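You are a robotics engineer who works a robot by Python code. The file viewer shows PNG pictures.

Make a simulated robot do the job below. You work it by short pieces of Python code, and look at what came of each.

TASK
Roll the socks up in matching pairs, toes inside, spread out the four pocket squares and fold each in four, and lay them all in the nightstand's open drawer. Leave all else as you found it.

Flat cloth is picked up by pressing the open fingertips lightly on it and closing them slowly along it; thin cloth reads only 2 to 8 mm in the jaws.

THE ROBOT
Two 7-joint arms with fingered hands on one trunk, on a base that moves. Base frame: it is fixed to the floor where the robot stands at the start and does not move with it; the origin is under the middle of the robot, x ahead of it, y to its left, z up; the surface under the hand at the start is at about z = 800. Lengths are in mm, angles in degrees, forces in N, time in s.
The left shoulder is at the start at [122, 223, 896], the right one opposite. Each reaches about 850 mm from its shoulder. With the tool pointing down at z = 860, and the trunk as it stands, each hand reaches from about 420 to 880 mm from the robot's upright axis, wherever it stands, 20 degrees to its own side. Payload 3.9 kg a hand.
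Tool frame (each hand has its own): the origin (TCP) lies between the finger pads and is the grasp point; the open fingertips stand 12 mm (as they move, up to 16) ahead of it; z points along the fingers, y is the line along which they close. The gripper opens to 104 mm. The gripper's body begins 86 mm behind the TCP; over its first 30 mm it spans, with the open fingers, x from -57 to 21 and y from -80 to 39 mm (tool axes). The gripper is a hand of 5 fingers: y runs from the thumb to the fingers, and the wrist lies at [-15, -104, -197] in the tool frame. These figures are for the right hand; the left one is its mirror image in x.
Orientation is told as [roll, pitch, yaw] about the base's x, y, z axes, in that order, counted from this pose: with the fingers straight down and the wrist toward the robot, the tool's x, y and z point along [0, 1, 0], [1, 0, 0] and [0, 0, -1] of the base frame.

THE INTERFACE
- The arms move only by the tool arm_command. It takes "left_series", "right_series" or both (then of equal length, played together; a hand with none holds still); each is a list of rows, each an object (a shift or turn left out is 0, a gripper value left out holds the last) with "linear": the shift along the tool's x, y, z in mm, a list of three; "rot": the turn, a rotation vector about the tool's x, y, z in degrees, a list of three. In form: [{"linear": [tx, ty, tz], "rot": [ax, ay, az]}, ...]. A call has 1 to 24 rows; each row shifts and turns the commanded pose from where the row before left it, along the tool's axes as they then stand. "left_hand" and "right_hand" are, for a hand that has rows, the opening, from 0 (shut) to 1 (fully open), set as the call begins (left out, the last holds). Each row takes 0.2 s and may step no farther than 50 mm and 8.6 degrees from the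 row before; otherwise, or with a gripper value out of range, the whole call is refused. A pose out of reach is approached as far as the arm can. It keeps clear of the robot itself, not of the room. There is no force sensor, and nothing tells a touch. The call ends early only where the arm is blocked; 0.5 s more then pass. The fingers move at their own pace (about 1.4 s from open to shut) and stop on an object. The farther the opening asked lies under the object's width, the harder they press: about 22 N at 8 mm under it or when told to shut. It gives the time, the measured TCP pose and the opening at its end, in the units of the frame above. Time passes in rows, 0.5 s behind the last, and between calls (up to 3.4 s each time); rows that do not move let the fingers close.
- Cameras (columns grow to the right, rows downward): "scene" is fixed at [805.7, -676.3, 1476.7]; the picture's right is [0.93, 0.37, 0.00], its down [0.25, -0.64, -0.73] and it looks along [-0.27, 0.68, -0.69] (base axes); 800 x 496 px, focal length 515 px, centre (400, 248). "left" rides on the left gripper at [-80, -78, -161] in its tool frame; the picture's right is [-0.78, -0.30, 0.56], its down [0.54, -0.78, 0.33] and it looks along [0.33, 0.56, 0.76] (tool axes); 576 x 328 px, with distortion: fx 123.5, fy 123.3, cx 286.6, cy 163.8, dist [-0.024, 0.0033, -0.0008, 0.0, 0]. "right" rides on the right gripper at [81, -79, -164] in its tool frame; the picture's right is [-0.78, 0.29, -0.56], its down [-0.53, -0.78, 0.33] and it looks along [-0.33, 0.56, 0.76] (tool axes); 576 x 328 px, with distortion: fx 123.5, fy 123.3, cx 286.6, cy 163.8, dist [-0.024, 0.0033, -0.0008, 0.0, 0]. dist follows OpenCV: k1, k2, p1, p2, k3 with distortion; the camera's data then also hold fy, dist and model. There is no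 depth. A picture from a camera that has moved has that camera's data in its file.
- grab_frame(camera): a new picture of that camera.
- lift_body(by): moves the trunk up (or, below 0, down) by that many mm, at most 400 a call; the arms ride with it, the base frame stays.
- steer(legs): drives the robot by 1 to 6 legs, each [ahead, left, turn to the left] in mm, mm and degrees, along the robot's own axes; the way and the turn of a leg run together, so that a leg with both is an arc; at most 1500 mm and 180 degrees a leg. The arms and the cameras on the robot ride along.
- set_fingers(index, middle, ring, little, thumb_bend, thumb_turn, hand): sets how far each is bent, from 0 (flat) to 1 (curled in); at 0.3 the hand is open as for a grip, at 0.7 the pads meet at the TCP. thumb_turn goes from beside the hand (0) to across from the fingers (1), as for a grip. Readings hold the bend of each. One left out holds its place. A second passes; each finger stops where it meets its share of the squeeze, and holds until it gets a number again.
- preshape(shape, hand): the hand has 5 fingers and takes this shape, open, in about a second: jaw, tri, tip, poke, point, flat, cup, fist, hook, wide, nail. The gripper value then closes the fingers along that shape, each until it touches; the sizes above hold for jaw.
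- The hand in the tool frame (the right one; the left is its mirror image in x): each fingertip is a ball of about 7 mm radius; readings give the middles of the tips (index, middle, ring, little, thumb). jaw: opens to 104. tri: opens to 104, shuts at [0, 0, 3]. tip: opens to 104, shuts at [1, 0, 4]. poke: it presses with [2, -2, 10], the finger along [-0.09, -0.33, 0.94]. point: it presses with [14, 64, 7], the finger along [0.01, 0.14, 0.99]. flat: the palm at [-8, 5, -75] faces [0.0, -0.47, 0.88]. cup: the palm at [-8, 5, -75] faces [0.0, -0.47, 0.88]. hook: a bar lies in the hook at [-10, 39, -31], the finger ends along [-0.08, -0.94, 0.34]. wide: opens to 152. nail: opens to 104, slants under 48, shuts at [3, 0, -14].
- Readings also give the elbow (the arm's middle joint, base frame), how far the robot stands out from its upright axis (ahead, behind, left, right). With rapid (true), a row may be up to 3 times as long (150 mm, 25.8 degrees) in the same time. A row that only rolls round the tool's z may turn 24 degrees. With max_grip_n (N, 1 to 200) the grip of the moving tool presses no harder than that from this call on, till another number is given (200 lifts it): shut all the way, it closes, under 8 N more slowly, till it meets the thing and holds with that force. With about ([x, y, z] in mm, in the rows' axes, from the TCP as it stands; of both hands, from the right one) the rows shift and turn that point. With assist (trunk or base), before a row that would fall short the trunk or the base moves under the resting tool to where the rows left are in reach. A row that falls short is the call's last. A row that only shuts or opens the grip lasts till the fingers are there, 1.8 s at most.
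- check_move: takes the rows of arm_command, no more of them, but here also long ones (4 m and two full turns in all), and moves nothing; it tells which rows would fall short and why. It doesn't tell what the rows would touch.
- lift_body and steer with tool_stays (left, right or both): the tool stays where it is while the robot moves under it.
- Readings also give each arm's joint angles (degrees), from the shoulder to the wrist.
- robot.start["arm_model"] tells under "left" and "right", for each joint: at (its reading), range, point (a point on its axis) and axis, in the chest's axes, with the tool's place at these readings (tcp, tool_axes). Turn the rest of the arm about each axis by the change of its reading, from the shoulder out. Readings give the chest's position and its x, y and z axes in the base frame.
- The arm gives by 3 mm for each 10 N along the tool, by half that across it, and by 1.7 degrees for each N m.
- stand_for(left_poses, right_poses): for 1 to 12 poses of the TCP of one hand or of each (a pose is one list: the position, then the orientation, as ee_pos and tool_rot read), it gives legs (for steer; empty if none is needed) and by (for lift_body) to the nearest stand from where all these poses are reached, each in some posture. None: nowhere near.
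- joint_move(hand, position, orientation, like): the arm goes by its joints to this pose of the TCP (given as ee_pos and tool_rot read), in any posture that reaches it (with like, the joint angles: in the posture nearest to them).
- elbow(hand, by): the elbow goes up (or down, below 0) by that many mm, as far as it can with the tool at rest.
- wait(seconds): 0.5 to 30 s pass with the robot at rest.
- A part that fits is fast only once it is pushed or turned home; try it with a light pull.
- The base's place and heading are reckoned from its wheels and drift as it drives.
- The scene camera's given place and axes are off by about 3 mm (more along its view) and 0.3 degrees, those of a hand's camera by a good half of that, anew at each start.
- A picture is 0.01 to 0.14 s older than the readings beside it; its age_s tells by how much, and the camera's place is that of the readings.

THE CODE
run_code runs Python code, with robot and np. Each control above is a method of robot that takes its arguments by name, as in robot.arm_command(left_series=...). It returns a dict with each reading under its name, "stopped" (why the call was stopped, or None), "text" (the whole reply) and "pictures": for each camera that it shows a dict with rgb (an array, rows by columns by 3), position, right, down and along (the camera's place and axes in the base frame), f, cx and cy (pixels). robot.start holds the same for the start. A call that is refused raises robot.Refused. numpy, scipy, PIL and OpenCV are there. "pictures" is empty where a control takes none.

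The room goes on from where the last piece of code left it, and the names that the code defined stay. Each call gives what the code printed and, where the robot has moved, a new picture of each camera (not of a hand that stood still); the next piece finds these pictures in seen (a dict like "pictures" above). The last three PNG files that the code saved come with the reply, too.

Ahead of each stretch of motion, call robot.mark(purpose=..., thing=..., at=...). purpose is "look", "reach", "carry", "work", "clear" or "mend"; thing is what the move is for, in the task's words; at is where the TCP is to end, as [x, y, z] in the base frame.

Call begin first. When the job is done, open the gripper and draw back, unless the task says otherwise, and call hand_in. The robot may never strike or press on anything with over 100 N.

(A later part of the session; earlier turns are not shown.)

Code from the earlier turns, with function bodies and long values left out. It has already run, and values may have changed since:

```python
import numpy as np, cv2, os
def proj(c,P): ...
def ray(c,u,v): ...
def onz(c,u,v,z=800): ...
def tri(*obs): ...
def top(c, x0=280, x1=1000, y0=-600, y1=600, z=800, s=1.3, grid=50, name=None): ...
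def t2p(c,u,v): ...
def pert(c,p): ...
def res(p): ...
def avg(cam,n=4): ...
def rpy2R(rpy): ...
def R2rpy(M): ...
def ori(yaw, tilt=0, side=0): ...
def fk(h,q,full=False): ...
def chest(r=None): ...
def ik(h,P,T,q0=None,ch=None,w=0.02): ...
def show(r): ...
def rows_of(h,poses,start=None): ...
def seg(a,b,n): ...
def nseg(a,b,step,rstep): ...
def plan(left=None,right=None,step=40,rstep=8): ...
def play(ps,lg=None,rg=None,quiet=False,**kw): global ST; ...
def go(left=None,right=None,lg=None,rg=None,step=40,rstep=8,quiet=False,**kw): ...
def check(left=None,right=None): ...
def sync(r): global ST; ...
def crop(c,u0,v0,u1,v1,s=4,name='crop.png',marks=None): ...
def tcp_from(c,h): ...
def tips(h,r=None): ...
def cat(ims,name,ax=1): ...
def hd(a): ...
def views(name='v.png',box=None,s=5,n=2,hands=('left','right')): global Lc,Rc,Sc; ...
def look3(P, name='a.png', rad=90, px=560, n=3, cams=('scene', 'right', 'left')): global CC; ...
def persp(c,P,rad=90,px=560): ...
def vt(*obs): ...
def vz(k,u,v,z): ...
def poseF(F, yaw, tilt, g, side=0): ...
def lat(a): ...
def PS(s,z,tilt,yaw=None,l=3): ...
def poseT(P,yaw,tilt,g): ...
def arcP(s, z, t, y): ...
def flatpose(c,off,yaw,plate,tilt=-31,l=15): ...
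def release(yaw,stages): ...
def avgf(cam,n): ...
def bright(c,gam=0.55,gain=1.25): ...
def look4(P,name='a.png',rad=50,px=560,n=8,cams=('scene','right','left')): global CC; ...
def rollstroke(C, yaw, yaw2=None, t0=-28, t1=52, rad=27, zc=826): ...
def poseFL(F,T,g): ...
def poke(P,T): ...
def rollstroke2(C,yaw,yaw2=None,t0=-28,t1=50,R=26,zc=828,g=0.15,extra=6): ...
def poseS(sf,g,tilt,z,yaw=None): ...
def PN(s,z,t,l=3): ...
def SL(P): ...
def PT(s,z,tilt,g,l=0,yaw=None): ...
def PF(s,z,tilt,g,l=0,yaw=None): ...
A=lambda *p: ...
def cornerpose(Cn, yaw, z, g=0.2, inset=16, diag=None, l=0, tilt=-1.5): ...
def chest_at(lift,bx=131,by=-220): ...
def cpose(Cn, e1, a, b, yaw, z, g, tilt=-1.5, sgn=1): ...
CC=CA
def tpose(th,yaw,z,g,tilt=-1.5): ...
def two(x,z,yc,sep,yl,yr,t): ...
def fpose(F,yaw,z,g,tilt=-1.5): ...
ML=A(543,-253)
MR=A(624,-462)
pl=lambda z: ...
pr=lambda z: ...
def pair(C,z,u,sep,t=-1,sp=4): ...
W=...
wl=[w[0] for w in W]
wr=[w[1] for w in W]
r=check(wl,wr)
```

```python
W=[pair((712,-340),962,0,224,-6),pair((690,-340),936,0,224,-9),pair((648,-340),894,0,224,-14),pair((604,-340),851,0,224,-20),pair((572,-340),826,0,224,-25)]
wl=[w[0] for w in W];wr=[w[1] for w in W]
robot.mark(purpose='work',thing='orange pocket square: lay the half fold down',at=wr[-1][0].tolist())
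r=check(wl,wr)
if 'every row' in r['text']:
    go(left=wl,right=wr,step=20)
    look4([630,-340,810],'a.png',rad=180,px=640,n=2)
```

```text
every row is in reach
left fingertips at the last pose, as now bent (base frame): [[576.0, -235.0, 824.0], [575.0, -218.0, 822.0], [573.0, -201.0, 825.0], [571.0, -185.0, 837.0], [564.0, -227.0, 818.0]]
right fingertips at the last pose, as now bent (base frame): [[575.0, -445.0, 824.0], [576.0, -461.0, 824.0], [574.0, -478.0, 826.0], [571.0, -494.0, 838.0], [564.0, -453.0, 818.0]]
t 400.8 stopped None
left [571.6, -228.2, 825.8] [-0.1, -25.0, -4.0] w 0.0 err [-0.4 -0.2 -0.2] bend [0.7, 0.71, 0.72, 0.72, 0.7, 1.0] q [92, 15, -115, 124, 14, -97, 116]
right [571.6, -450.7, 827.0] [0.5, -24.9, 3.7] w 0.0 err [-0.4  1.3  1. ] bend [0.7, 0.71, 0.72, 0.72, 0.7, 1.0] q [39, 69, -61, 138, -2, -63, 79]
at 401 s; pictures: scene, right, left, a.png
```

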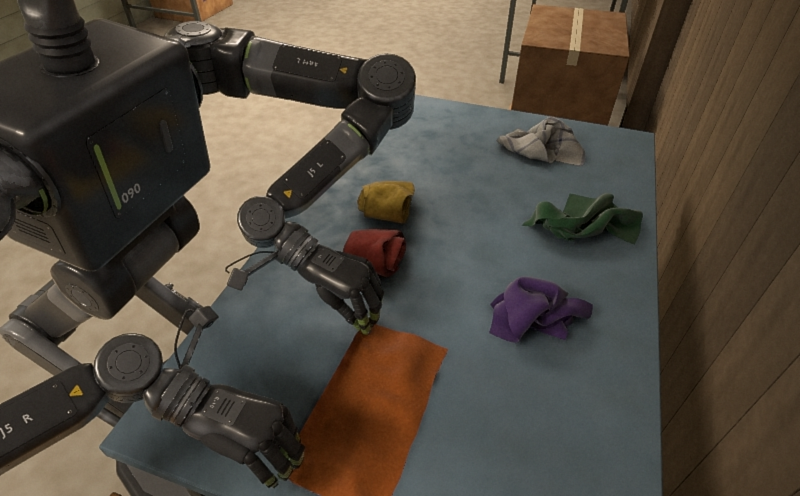

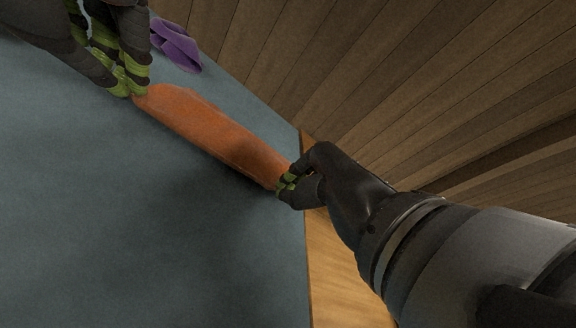

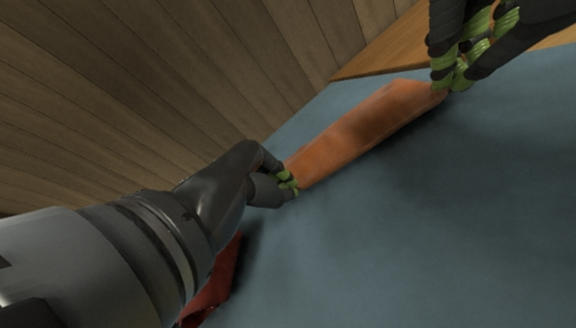

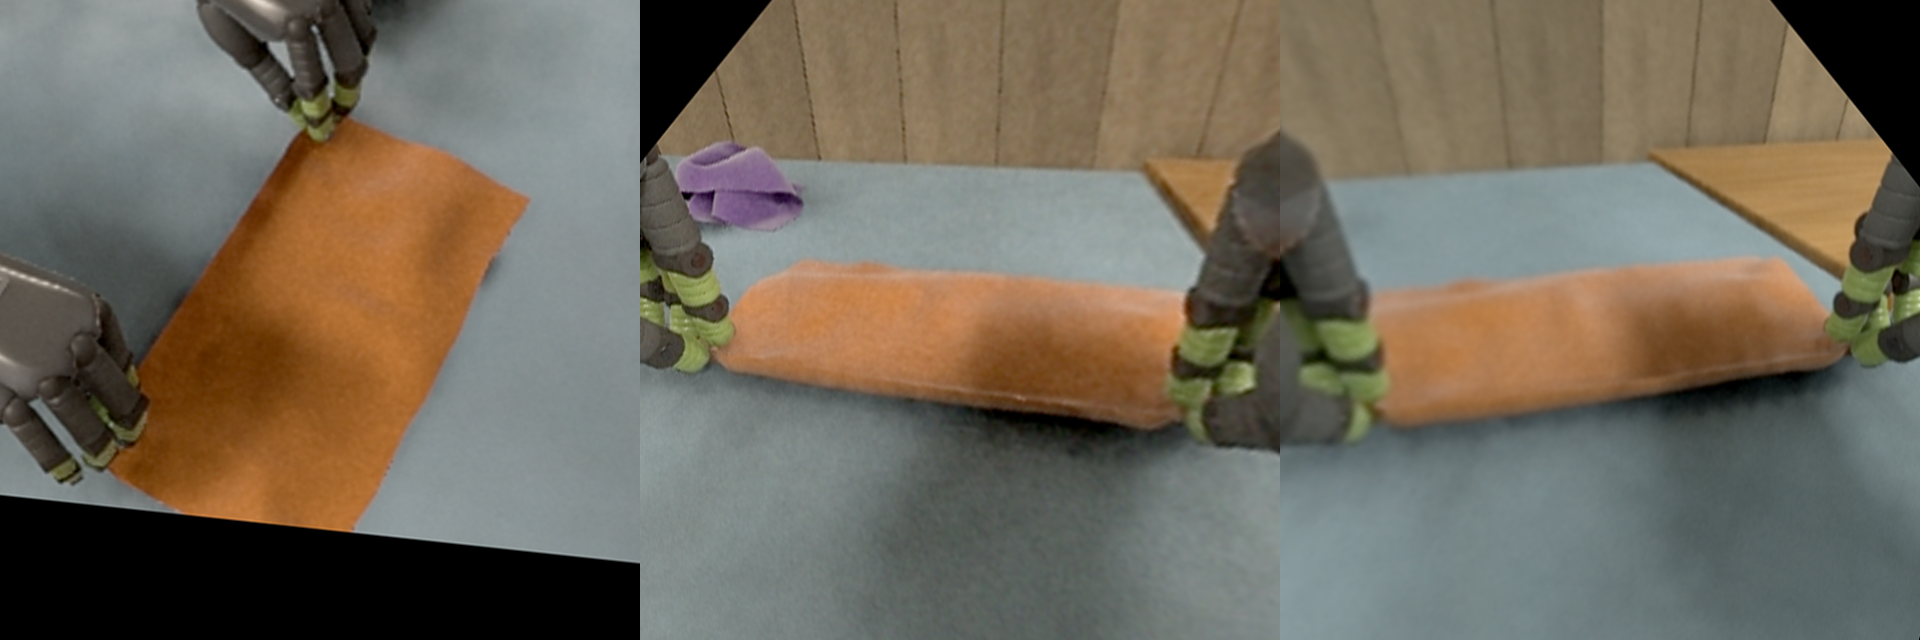

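```python
robot.mark(purpose='clear',thing='orange pocket square: let go',at=[560,-452,862])
W=[pair((571,-340),827,0,224,-24),pair((570,-340),829,0,224,-22),pair((568,-340),833,0,224,-19),pair((565,-340),845,0,224,-14),pair((565,-340),862,0,224,-8)]
play(dict(left=[w[0] for w in W],right=[w[1] for w in W]),lg=.3,rg=.3)
look4([620,-340,815],'a.png',rad=180,px=640,n=2)
```

```text
t 402.5 stopped None
left [564.4, -229.3, 861.0] [0.0, -7.9, -4.0] w 31.4 err [-0.6 -1.3 -1. ] bend [0.58, 0.58, 0.58, 0.58, 0.58, 1.0] q [97, 19, -102, 122, 40, -89, 104]
right [565.3, -451.4, 862.6] [0.0, -8.0, 3.7] w 32.3 err [0.3 0.6 0.6] bend [0.58, 0.58, 0.58, 0.58, 0.58, 1.0] q [55, 66, -57, 136, 36, -75, 64]
at 402 s; pictures: scene, right, left, a.png
```

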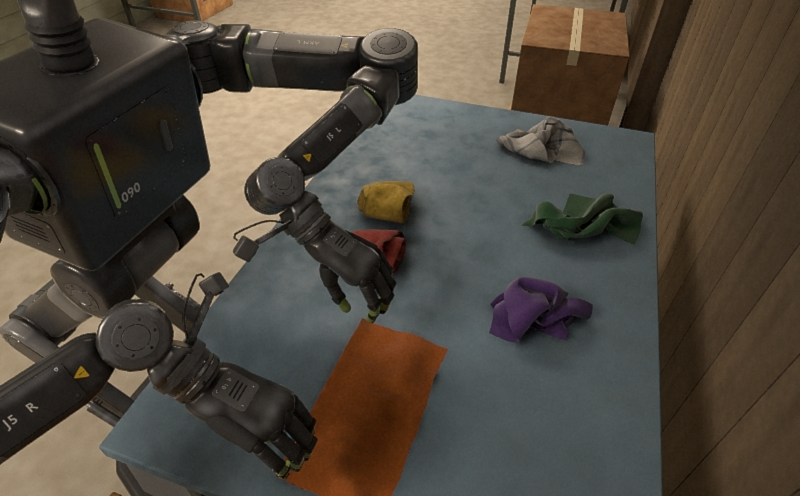

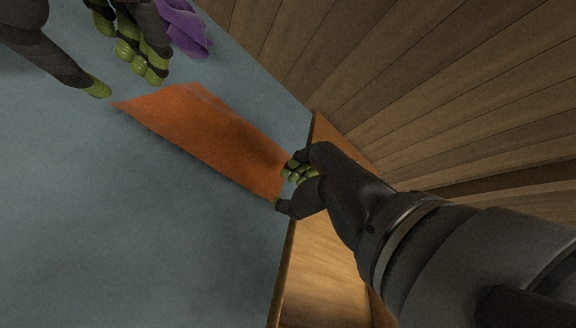

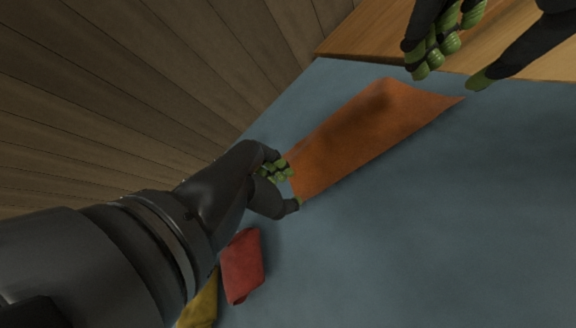

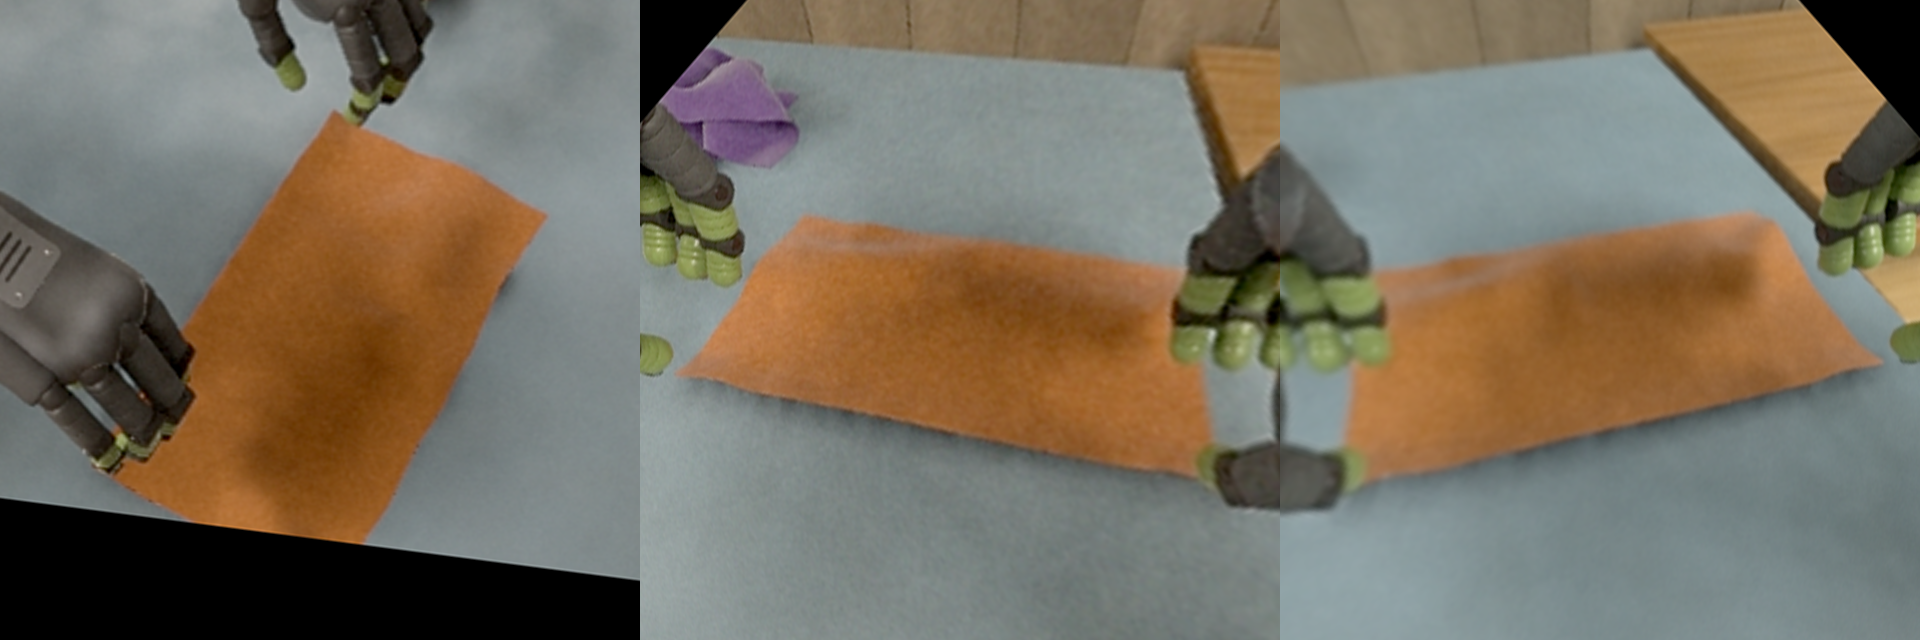

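```python
print('NL',vt(('scene',333,112),('right',678,377)))
print('FL',vt(('scene',546,214),('right',802,216)))
print('NR',vt(('scene',108,474),('left',1880,365)), vz('left',1880,365,806))
print('FR',vz('left',1775,222,806),vz('left',1755,212,815))
Rc=CC['right'];Lc=CC['left'];Sc=CC['scene']
cat([top(Lc,520,760,-520,-160,z=807,s=1.75,grid=50),top(Rc,520,760,-520,-160,z=807,s=1.75,grid=50),top(Sc,520,760,-520,-160,z=807,s=1.75,grid=50)],'t.png')
```

```text
NL (array([ 553.5, -203.7,  810.6]), [0.5, 0.5])
FL (array([ 699.6, -204. ,  804.2]), [0.5, 0.5])
NR (array([ 562.1, -476.8,  808.8]), [4.0, 4.0]) [ 560.4 -482.   806. ]
FR [ 687.4 -485.9  806. ] [ 690.9 -469.5  815. ]
at 402 s; pictures: t.png
```

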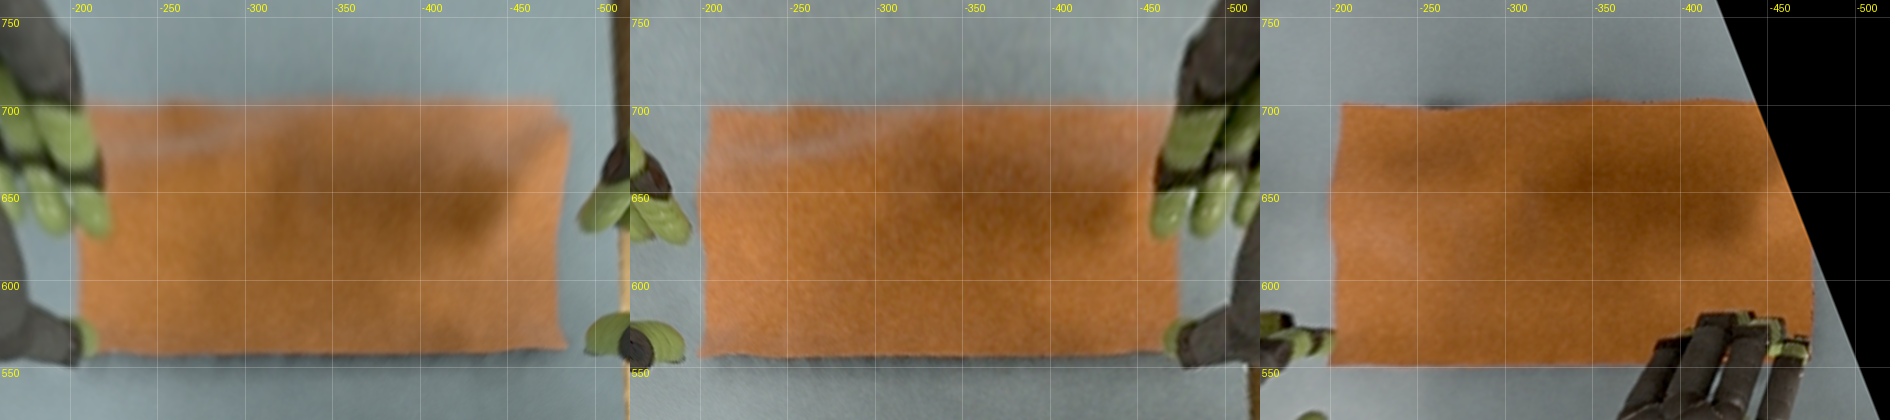

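```python
def facing(C,z,u,sep,t=0):
    # u: heading along the crease (from the near, left hand to the far, right hand); t>0: both wrists lean to the right
    C=np.array([C[0],C[1],z],float)
    return (C-hd(u)*sep/2,ori(u-90,t-1)),(C+hd(u)*sep/2,ori(u+90,-t-1))
C2=(625.5,-339.5)
W=[((A(560,-262,865),ori(-45,-3)),(A(630,-420,868),ori(48,-3))),facing(C2,850,0,98),facing(C2,812,0,98),facing(C2,960,0,98),facing((625,-470),828,0,98,22)]
r=check([w[0] for w in W],[w[1] for w in W])
```

```text
left hand would fall short: row 5 (row 5: joint 2 at its end (1 is at the shoulder); short by 19.0 mm and 2.0 degrees; no clear posture reaches the last pose from here; it does with the base 0.0 mm ahead and -100.0 to the left; it does with the tool turned by [-11.0, -10.0, -4.0] degrees about the base axes; with assist the robot looks for a place from which the rows are in reach)
left fingertips at the last pose, as now bent (base frame): [[570.0, -491.0, 815.0], [587.0, -490.0, 816.0], [604.0, -492.0, 819.0], [619.0, -499.0, 831.0], [576.0, -447.0, 833.0]]
right fingertips at the last pose, as now bent (base frame): [[668.0, -446.0, 834.0], [685.0, -446.0, 834.0], [701.0, -448.0, 838.0], [717.0, -451.0, 849.0], [674.0, -490.0, 816.0]]
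at 402 s; pictures: scene
```

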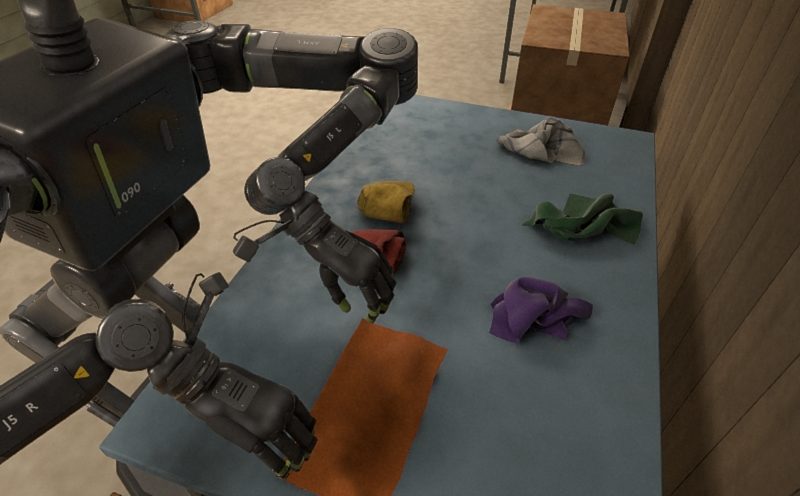

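```python
def facing(C,z,u,sep,tl=-1,tr=-1):
    C=np.array([C[0],C[1],z],float)
    return (C-hd(u)*sep/2,ori(u-90,tl)),(C+hd(u)*sep/2,ori(u+90,tr))
def go2(W,**kw): return go(left=[w[0] for w in W],right=[w[1] for w in W],**kw)
def play2(W,**kw): return play(dict(left=[w[0] for w in W],right=[w[1] for w in W]),**kw)
def check2(W): return 'every row' in check([w[0] for w in W],[w[1] for w in W])['text']
W=[((A(560,-262,865),ori(-45,-3)),(A(630,-420,868),ori(48,-3))),facing(C2,850,0,98)]
check2(W+[facing(C2,812,0,98),facing(C2,960,0,98),facing((625,-470),828,0,98,4,-20)])
robot.mark(purpose='reach',thing='orange pocket square: middle of the strip',at=[674,-340,812])
go2(W+[facing(C2,822,0,98),facing(C2,812.3,0,98)],lg=.58,rg=.58,step=[30,30,15,5])
look4([625,-340,815],'b.png',rad=110,px=600,n=2)
```

```text
every row is in reach
left fingertips at the last pose, as now bent (base frame): [[570.0, -493.0, 822.0], [587.0, -492.0, 822.0], [604.0, -494.0, 826.0], [619.0, -496.0, 839.0], [576.0, -446.0, 826.0]]
right fingertips at the last pose, as now bent (base frame): [[668.0, -446.0, 833.0], [685.0, -446.0, 833.0], [701.0, -447.0, 836.0], [717.0, -450.0, 848.0], [674.0, -490.0, 818.0]]
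t 406.0 stopped None
left [575.5, -340.7, 812.7] [0.0, -1.0, -89.9] w 59.7 err [-1.  -1.2  0.4] bend [0.47, 0.47, 0.47, 0.47, 0.47, 1.0] q [93, 11, -102, 86, 102, -40, -22]
right [674.1, -338.7, 813.1] [-0.1, -1.1, 89.9] w 59.1 err [-0.4  0.8  0.8] bend [0.47, 0.47, 0.47, 0.47, 0.47, 1.0] q [70, 33, -63, 75, 98, -74, -57]
at 406 s; pictures: scene, right, left, b.png
```

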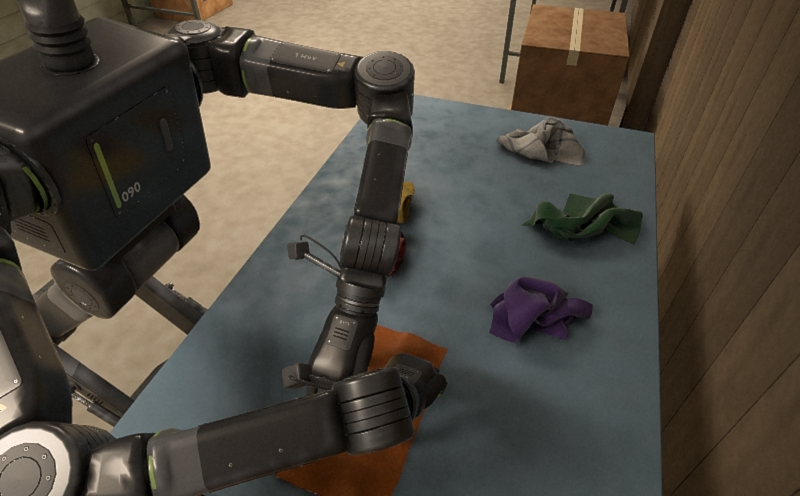

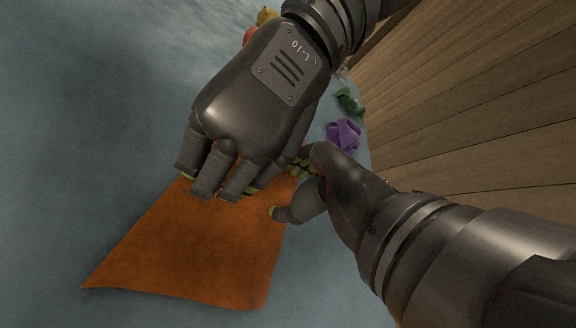

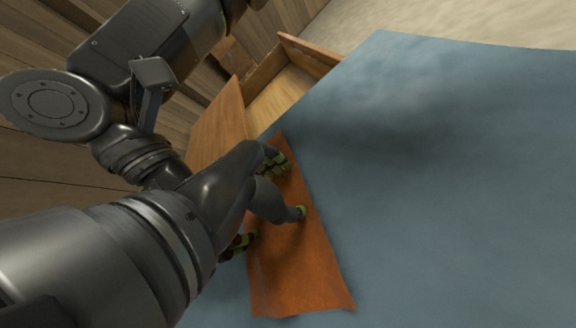

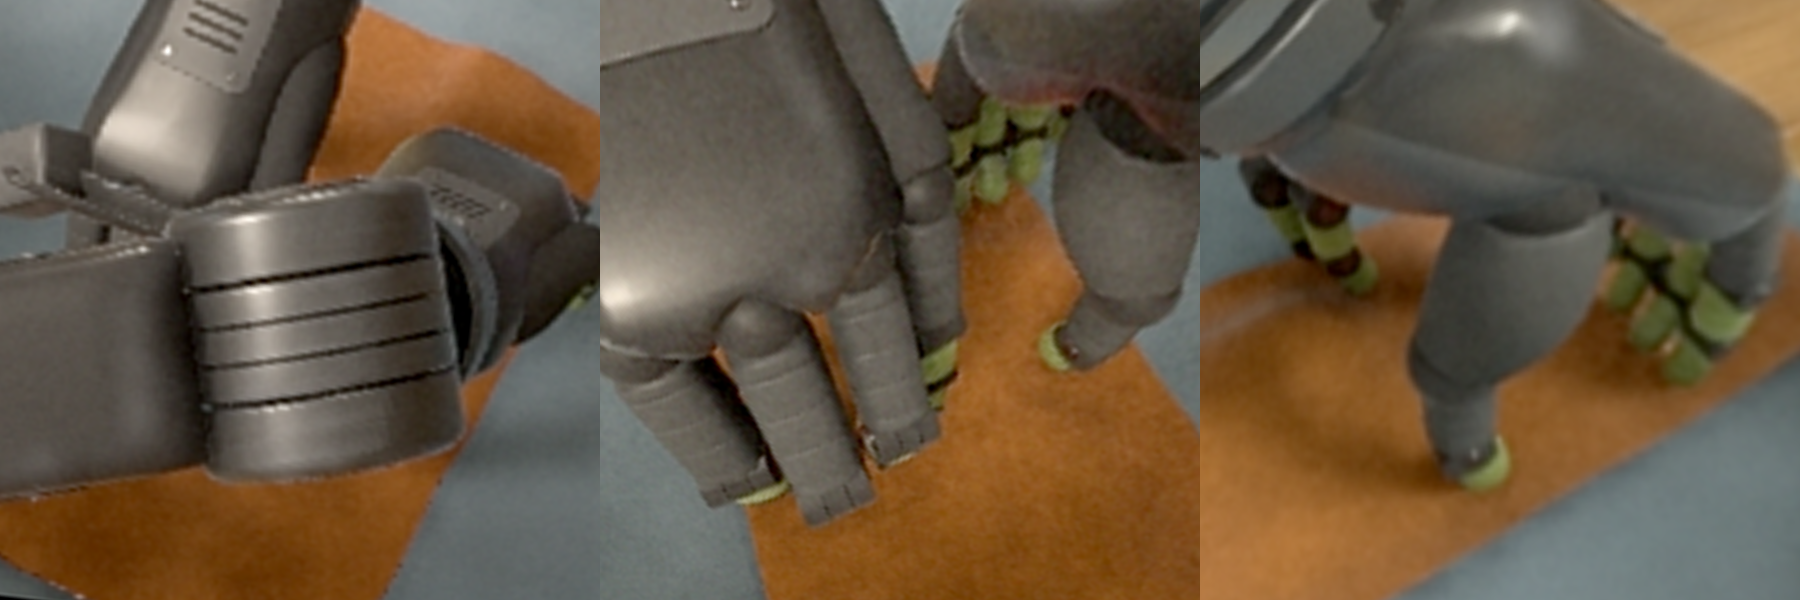

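```python
robot.mark(purpose='work',thing='orange pocket square: fold in four',at=[674,-340,960])
play2([facing(C2,811.3,0,98)],quiet=True)
play2([facing(C2,811.5,0,98)]*7,lg=0,rg=0,max_grip_n=7)
go2([facing(C2,820,0,98),facing(C2,865,0,98)],step=[4,9])
look4([625,-340,830],'a.png',rad=130,px=640,n=2)
```

```text
t 408.4 stopped None
left [576.3, -341.1, 813.1] [0.0, -1.1, -89.8] w 11.6 err [-0.2 -1.6  1.6] bend [0.67, 0.65, 0.68, 0.67, 0.63, 1.0] q [93, 11, -102, 86, 102, -40, -22]
right [674.5, -338.7, 813.3] [-0.1, -1.1, 89.9] w 10.9 err [0.  0.8 1.8] bend [0.66, 0.69, 0.7, 0.67, 0.64, 1.0] q [70, 33, -63, 75, 98, -74, -57]
t 410.5 stopped None
left [576.3, -340.4, 864.4] [0.0, -1.0, -89.9] w 0.0 err [-0.2 -0.9 -0.6] bend [0.69, 0.71, 0.71, 0.72, 0.7, 1.0] q [98, 12, -100, 88, 105, -44, -21]
right [674.0, -338.5, 865.9] [-0.1, -1.1, 89.9] w 0.0 err [-0.5  1.   0.9] bend [0.69, 0.71, 0.72, 0.72, 0.7, 1.0] q [75, 34, -61, 77, 99, -78, -53]
at 411 s; pictures: scene, right, left, a.png
```

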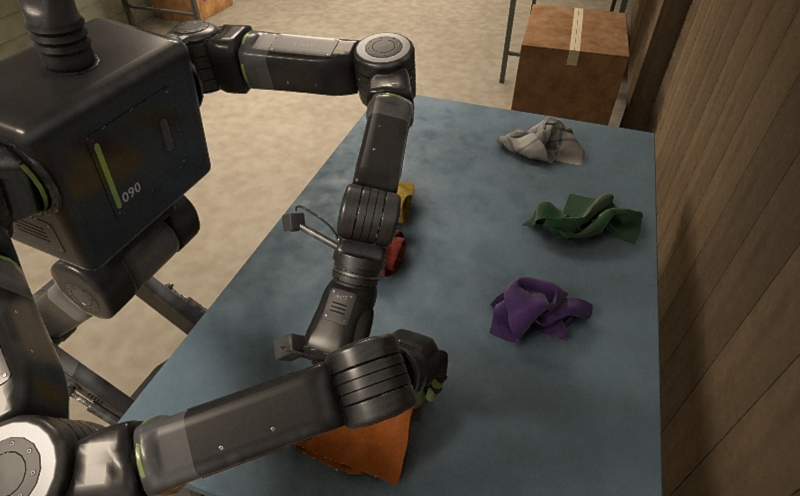

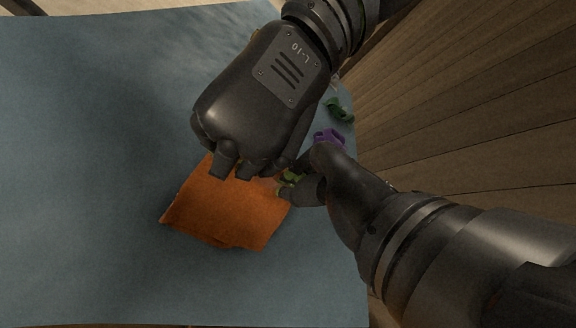

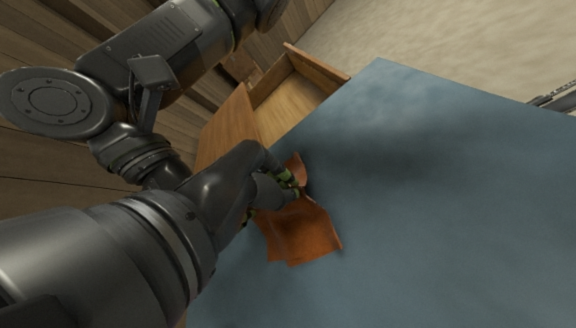

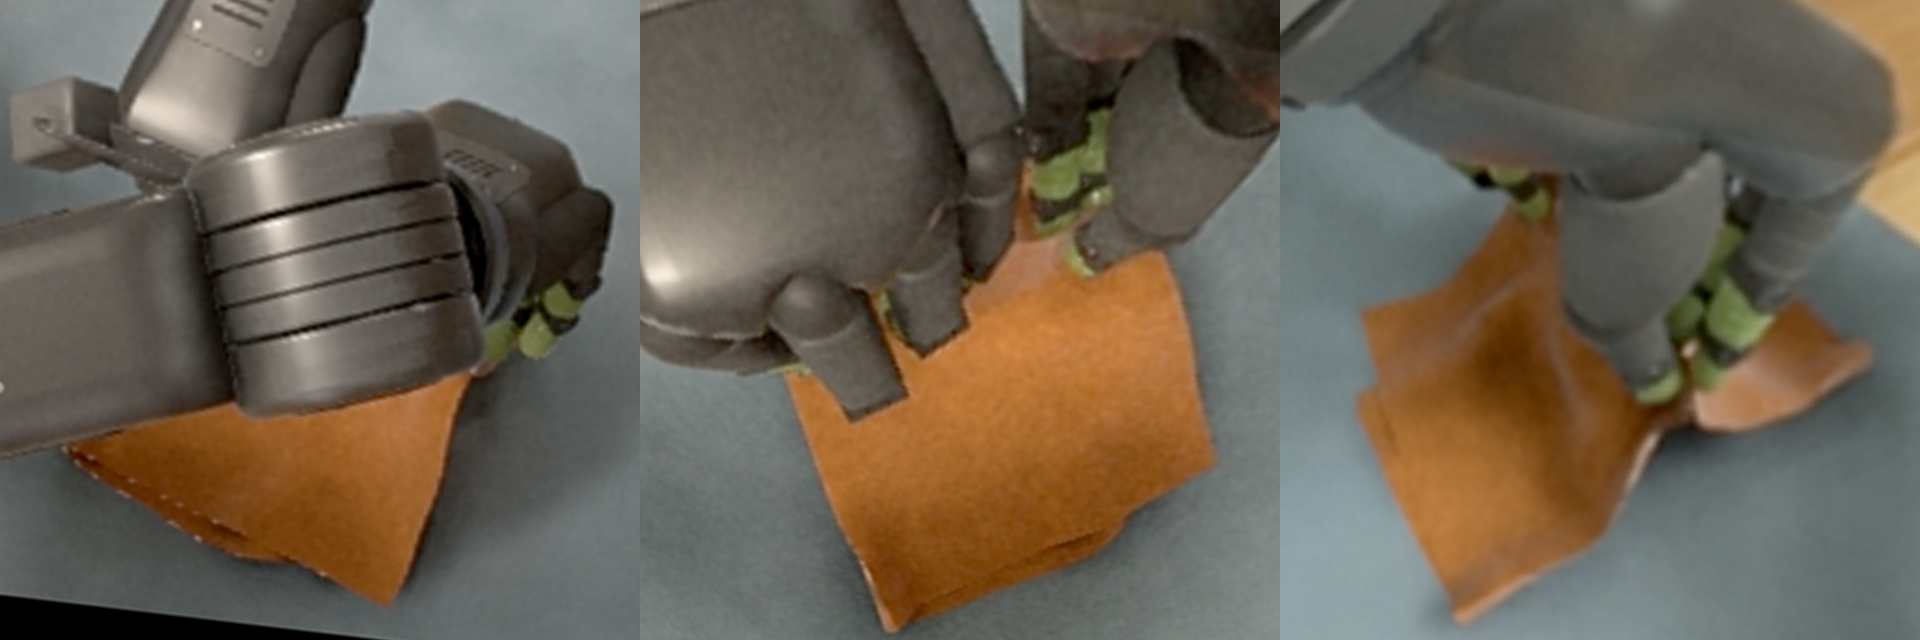

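```python
go2([facing(C2,958,0,98)],step=16)
look4([625,-340,880],'a.png',rad=120,px=640,n=3)
```

```text
t 416.6 stopped None
left [576.2, -340.1, 957.8] [0.0, -1.0, -89.9] w 0.0 err [-0.3 -0.6 -0.2] bend [0.69, 0.71, 0.71, 0.72, 0.7, 1.0] q [106, 13, -94, 88, 112, -52, -19]
right [674.3, -338.8, 958.8] [-0.1, -1.1, 89.9] w 0.0 err [-0.2  0.7  0.8] bend [0.69, 0.71, 0.72, 0.72, 0.7, 1.0] q [84, 33, -59, 77, 103, -86, -47]
at 418 s; pictures: scene, right, left, a.png
```

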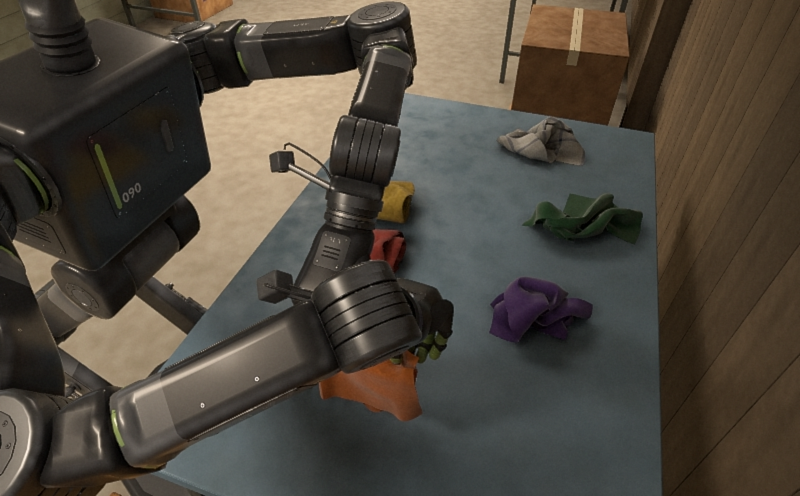

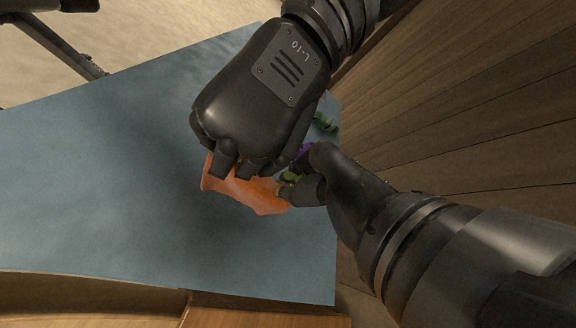

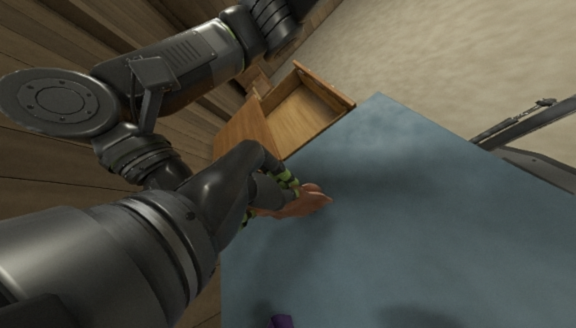

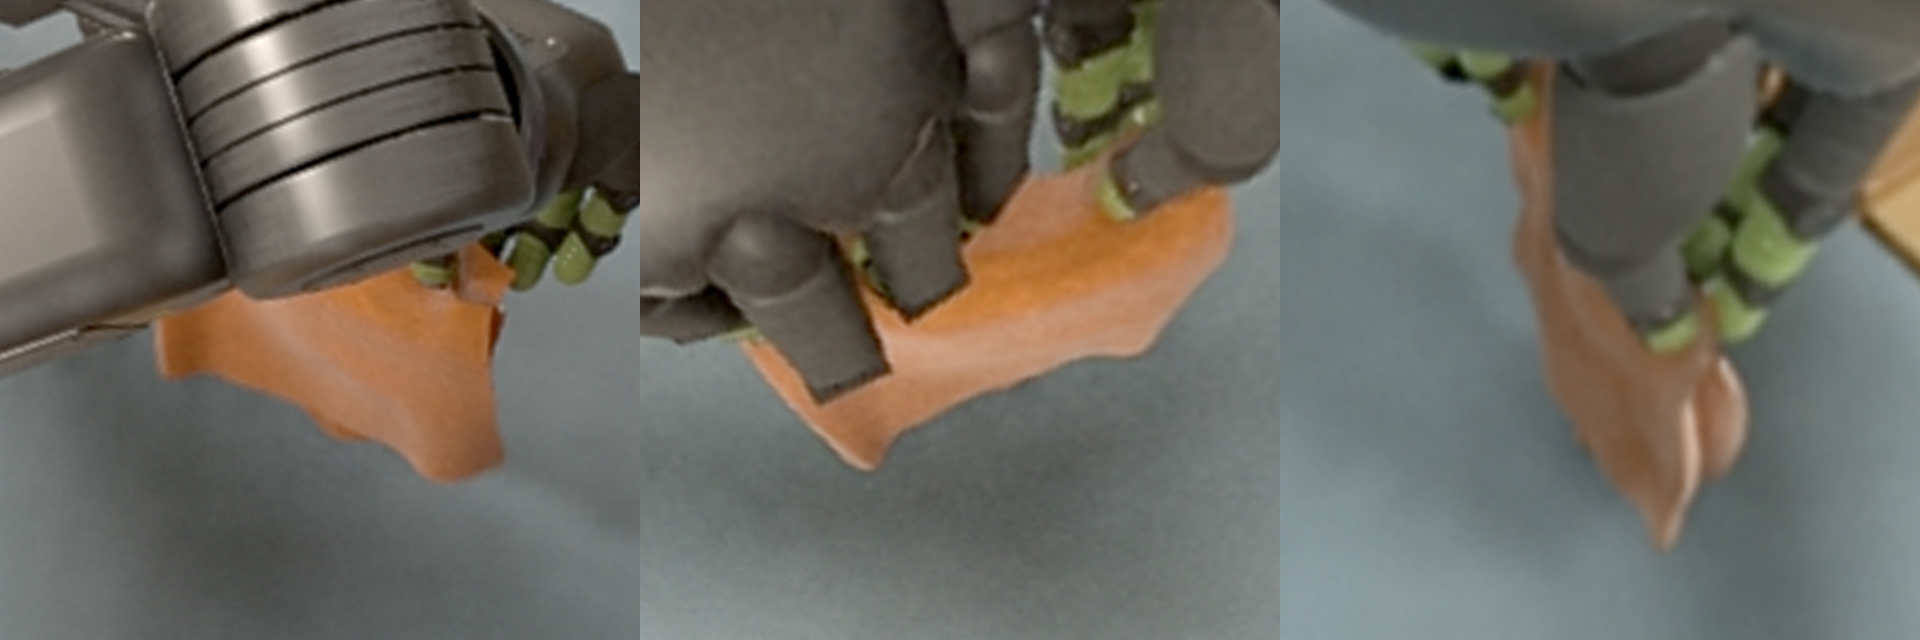

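```python
W=[facing((625,-358),937,0,98,0,-4),facing((625,-400),894,0,98,2,-10),facing((625,-443),851,0,98,3,-15),facing((625,-474),829,0,98,4,-20)]
robot.mark(purpose='work',thing='orange pocket square: lay the quarter fold down',at=W[-1][1][0].tolist())
if check2(W):
    go2(W,step=20)
    look4([625,-420,815],'a.png',rad=120,px=640,n=2)
```

```text
every row is in reach
left fingertips at the last pose, as now bent (base frame): [[569.0, -478.0, 825.0], [586.0, -479.0, 824.0], [603.0, -475.0, 828.0], [618.0, -478.0, 841.0], [576.0, -464.0, 826.0]]
right fingertips at the last pose, as now bent (base frame): [[668.0, -467.0, 826.0], [685.0, -469.0, 826.0], [701.0, -472.0, 829.0], [717.0, -476.0, 841.0], [674.0, -479.0, 823.0]]
t 420.8 stopped None
left [575.5, -475.4, 827.8] [-0.1, 4.0, -90.2] w 0.0 err [-0.5 -1.4 -1.2] bend [0.69, 0.71, 0.71, 0.72, 0.7, 1.0] q [88, -15, -92, 57, 96, -54, -22]
right [673.5, -472.8, 830.0] [-0.2, -20.3, 89.8] w 0.0 err [-0.5  1.2  1. ] bend [0.69, 0.71, 0.72, 0.72, 0.7, 1.0] q [62, 44, -48, 61, 118, -85, -83]
at 421 s; pictures: scene, right, left, a.png
```

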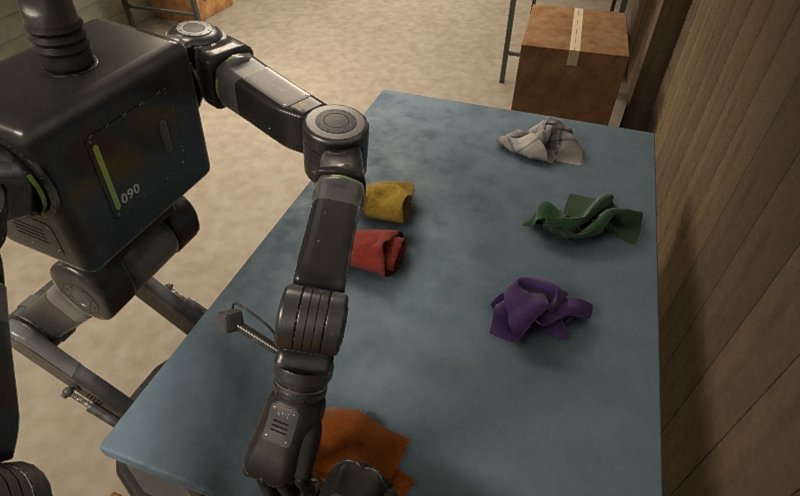

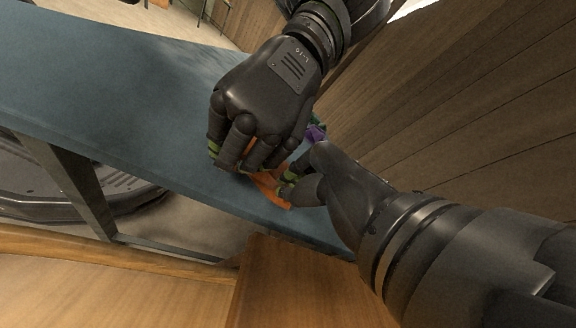

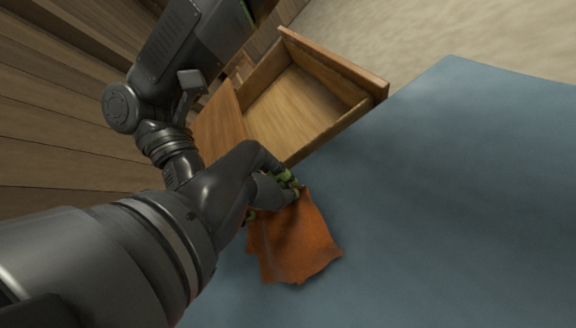

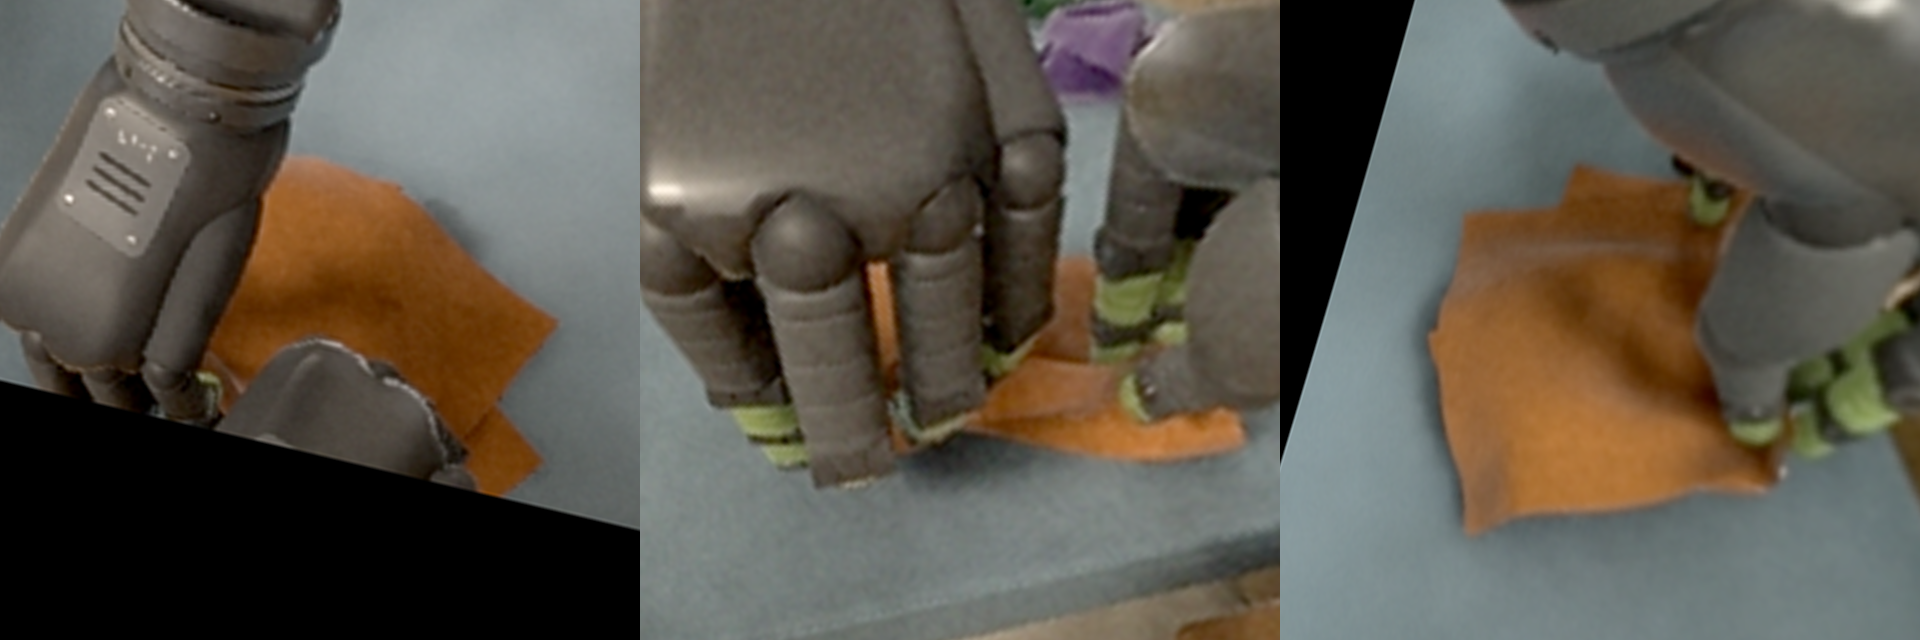

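```python
print('top far',vt(('scene',558,322),('left',1462,213)))
print('low far',vt(('scene',543,462),('left',1578,167)))
print('mid',vt(('scene',402,187),('left',1430,335)))
print('near',vz('left',1470,533,810),vz('left',1780,482,820))
print('bulge',vz('right',1243,440,806),vz('right',1150,458,806))
DL1=bright(avgf('left',6));DR2=bright(avgf('right',6))
crop(DL1,220,160,360,300,8,'b.png')
crop(DR2,220,140,340,230,10,'c.png')
```

```text
top far (array([ 696.7, -364. ,  805.2]), [0.5, 0.5])
low far (array([ 722.6, -417.3,  806.7]), [0.8, 0.8])
mid (array([ 619.6, -358.4,  821.1]), [0.3, 0.3])
near [ 552.2 -373.5  810. ] [ 556.1 -469.   820. ]
bulge [ 703.9 -487.   806. ] [ 671.8 -488.4  806. ]
at 421 s; pictures: b.png, c.png
```

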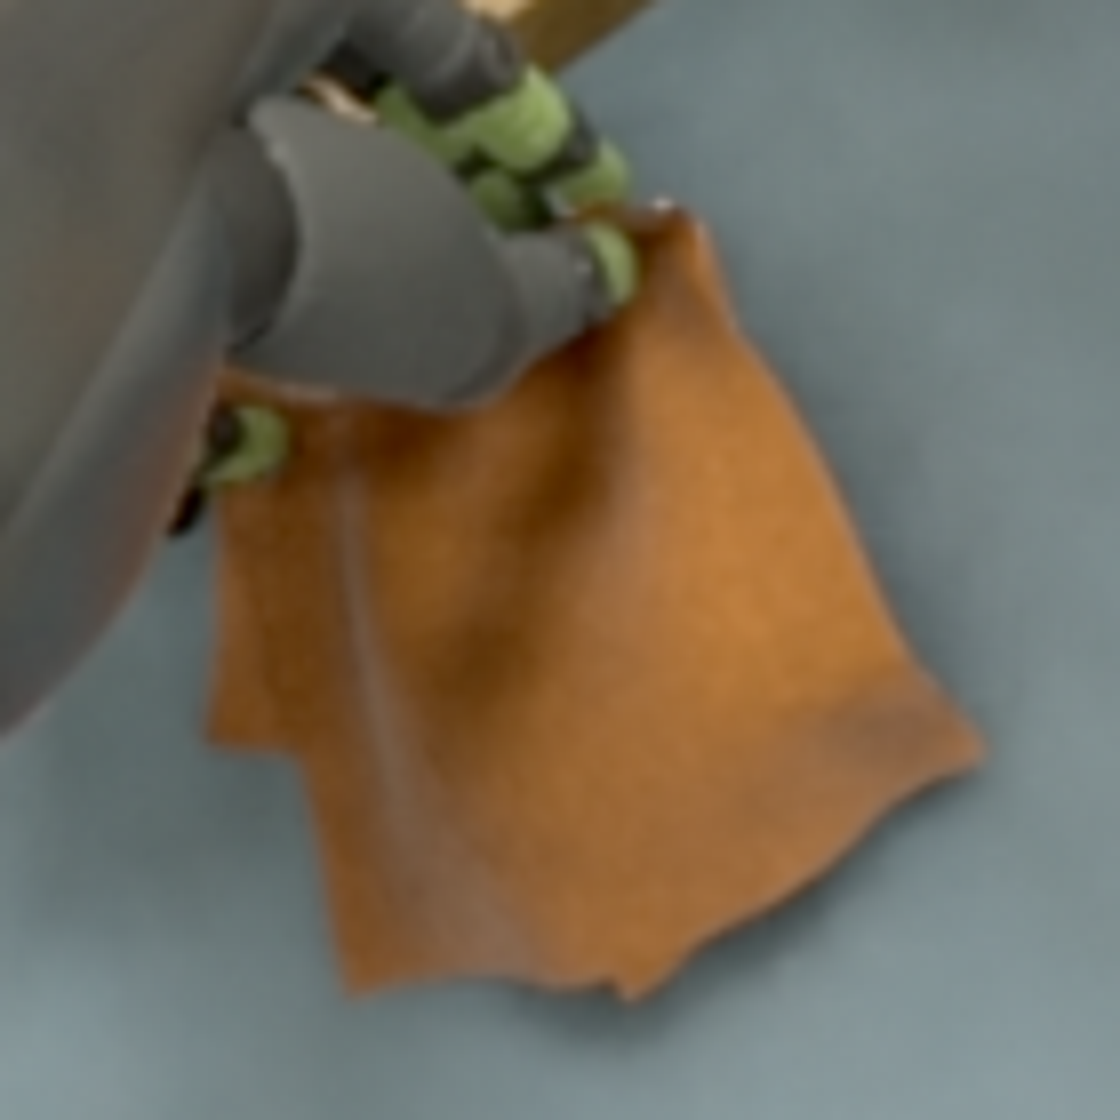

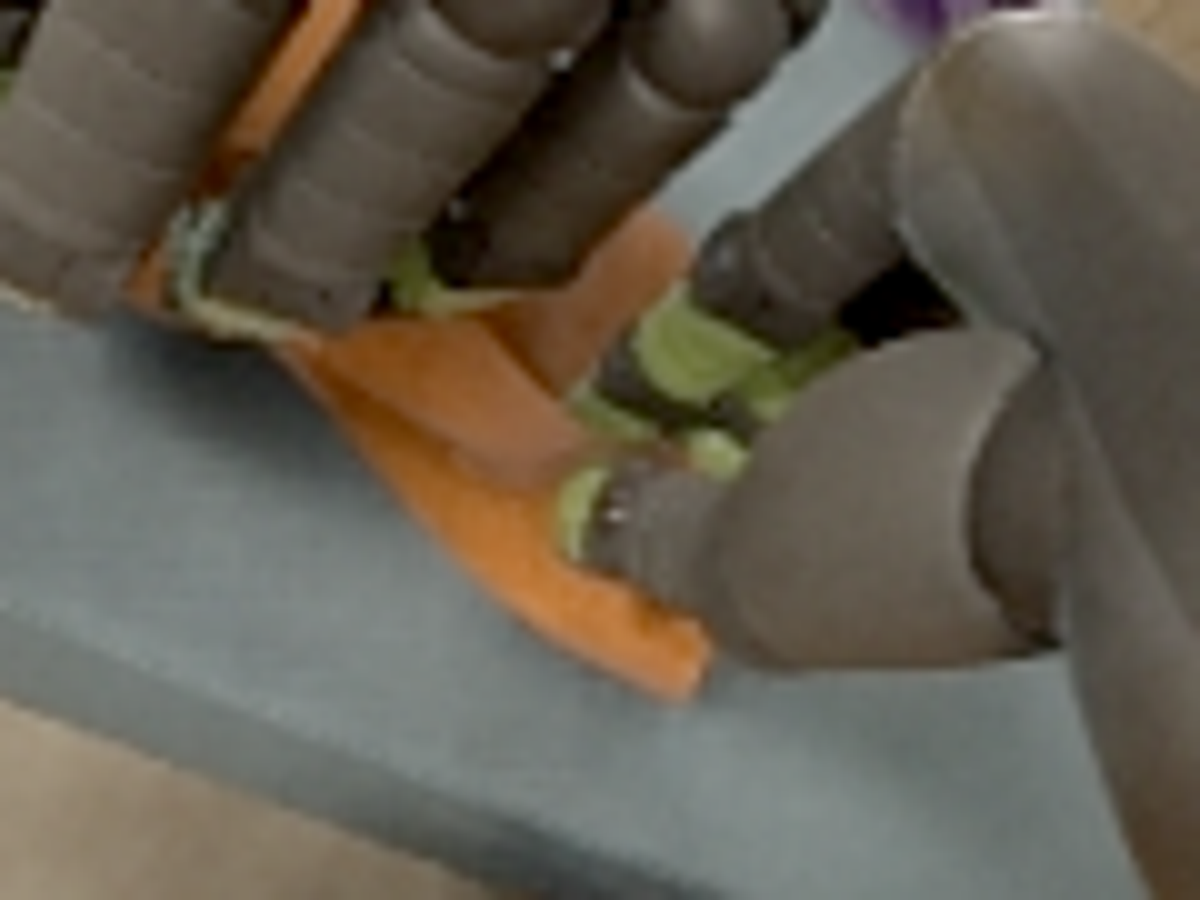

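```python
robot.mark(purpose='clear',thing='orange pocket square: let go',at=[674,-480,865])
W=[facing((625,-475),830,0,98,4,-19),facing((625,-476),832,0,98,4,-17),facing((625,-478),836,0,98,3,-15),facing((625,-480),848,0,98,2,-11),facing((625,-480),868,0,98,0,-6)]
play2(W,lg=.3,rg=.3)
look4([625,-420,815],'a.png',rad=120,px=640,n=2)
```

```text
t 422.4 stopped None
left [575.7, -480.6, 867.7] [0.2, 0.0, -90.1] w 31.4 err [-0.3 -0.6 -0.3] bend [0.58, 0.58, 0.58, 0.58, 0.58, 1.0] q [90, -13, -89, 61, 96, -54, -20]
right [674.1, -478.7, 868.0] [0.0, -6.1, 89.8] w 31.7 err [0.1 1.3 0. ] bend [0.58, 0.58, 0.58, 0.58, 0.58, 1.0] q [71, 46, -54, 69, 108, -86, -72]
at 422 s; pictures: scene, right, left, a.png
```

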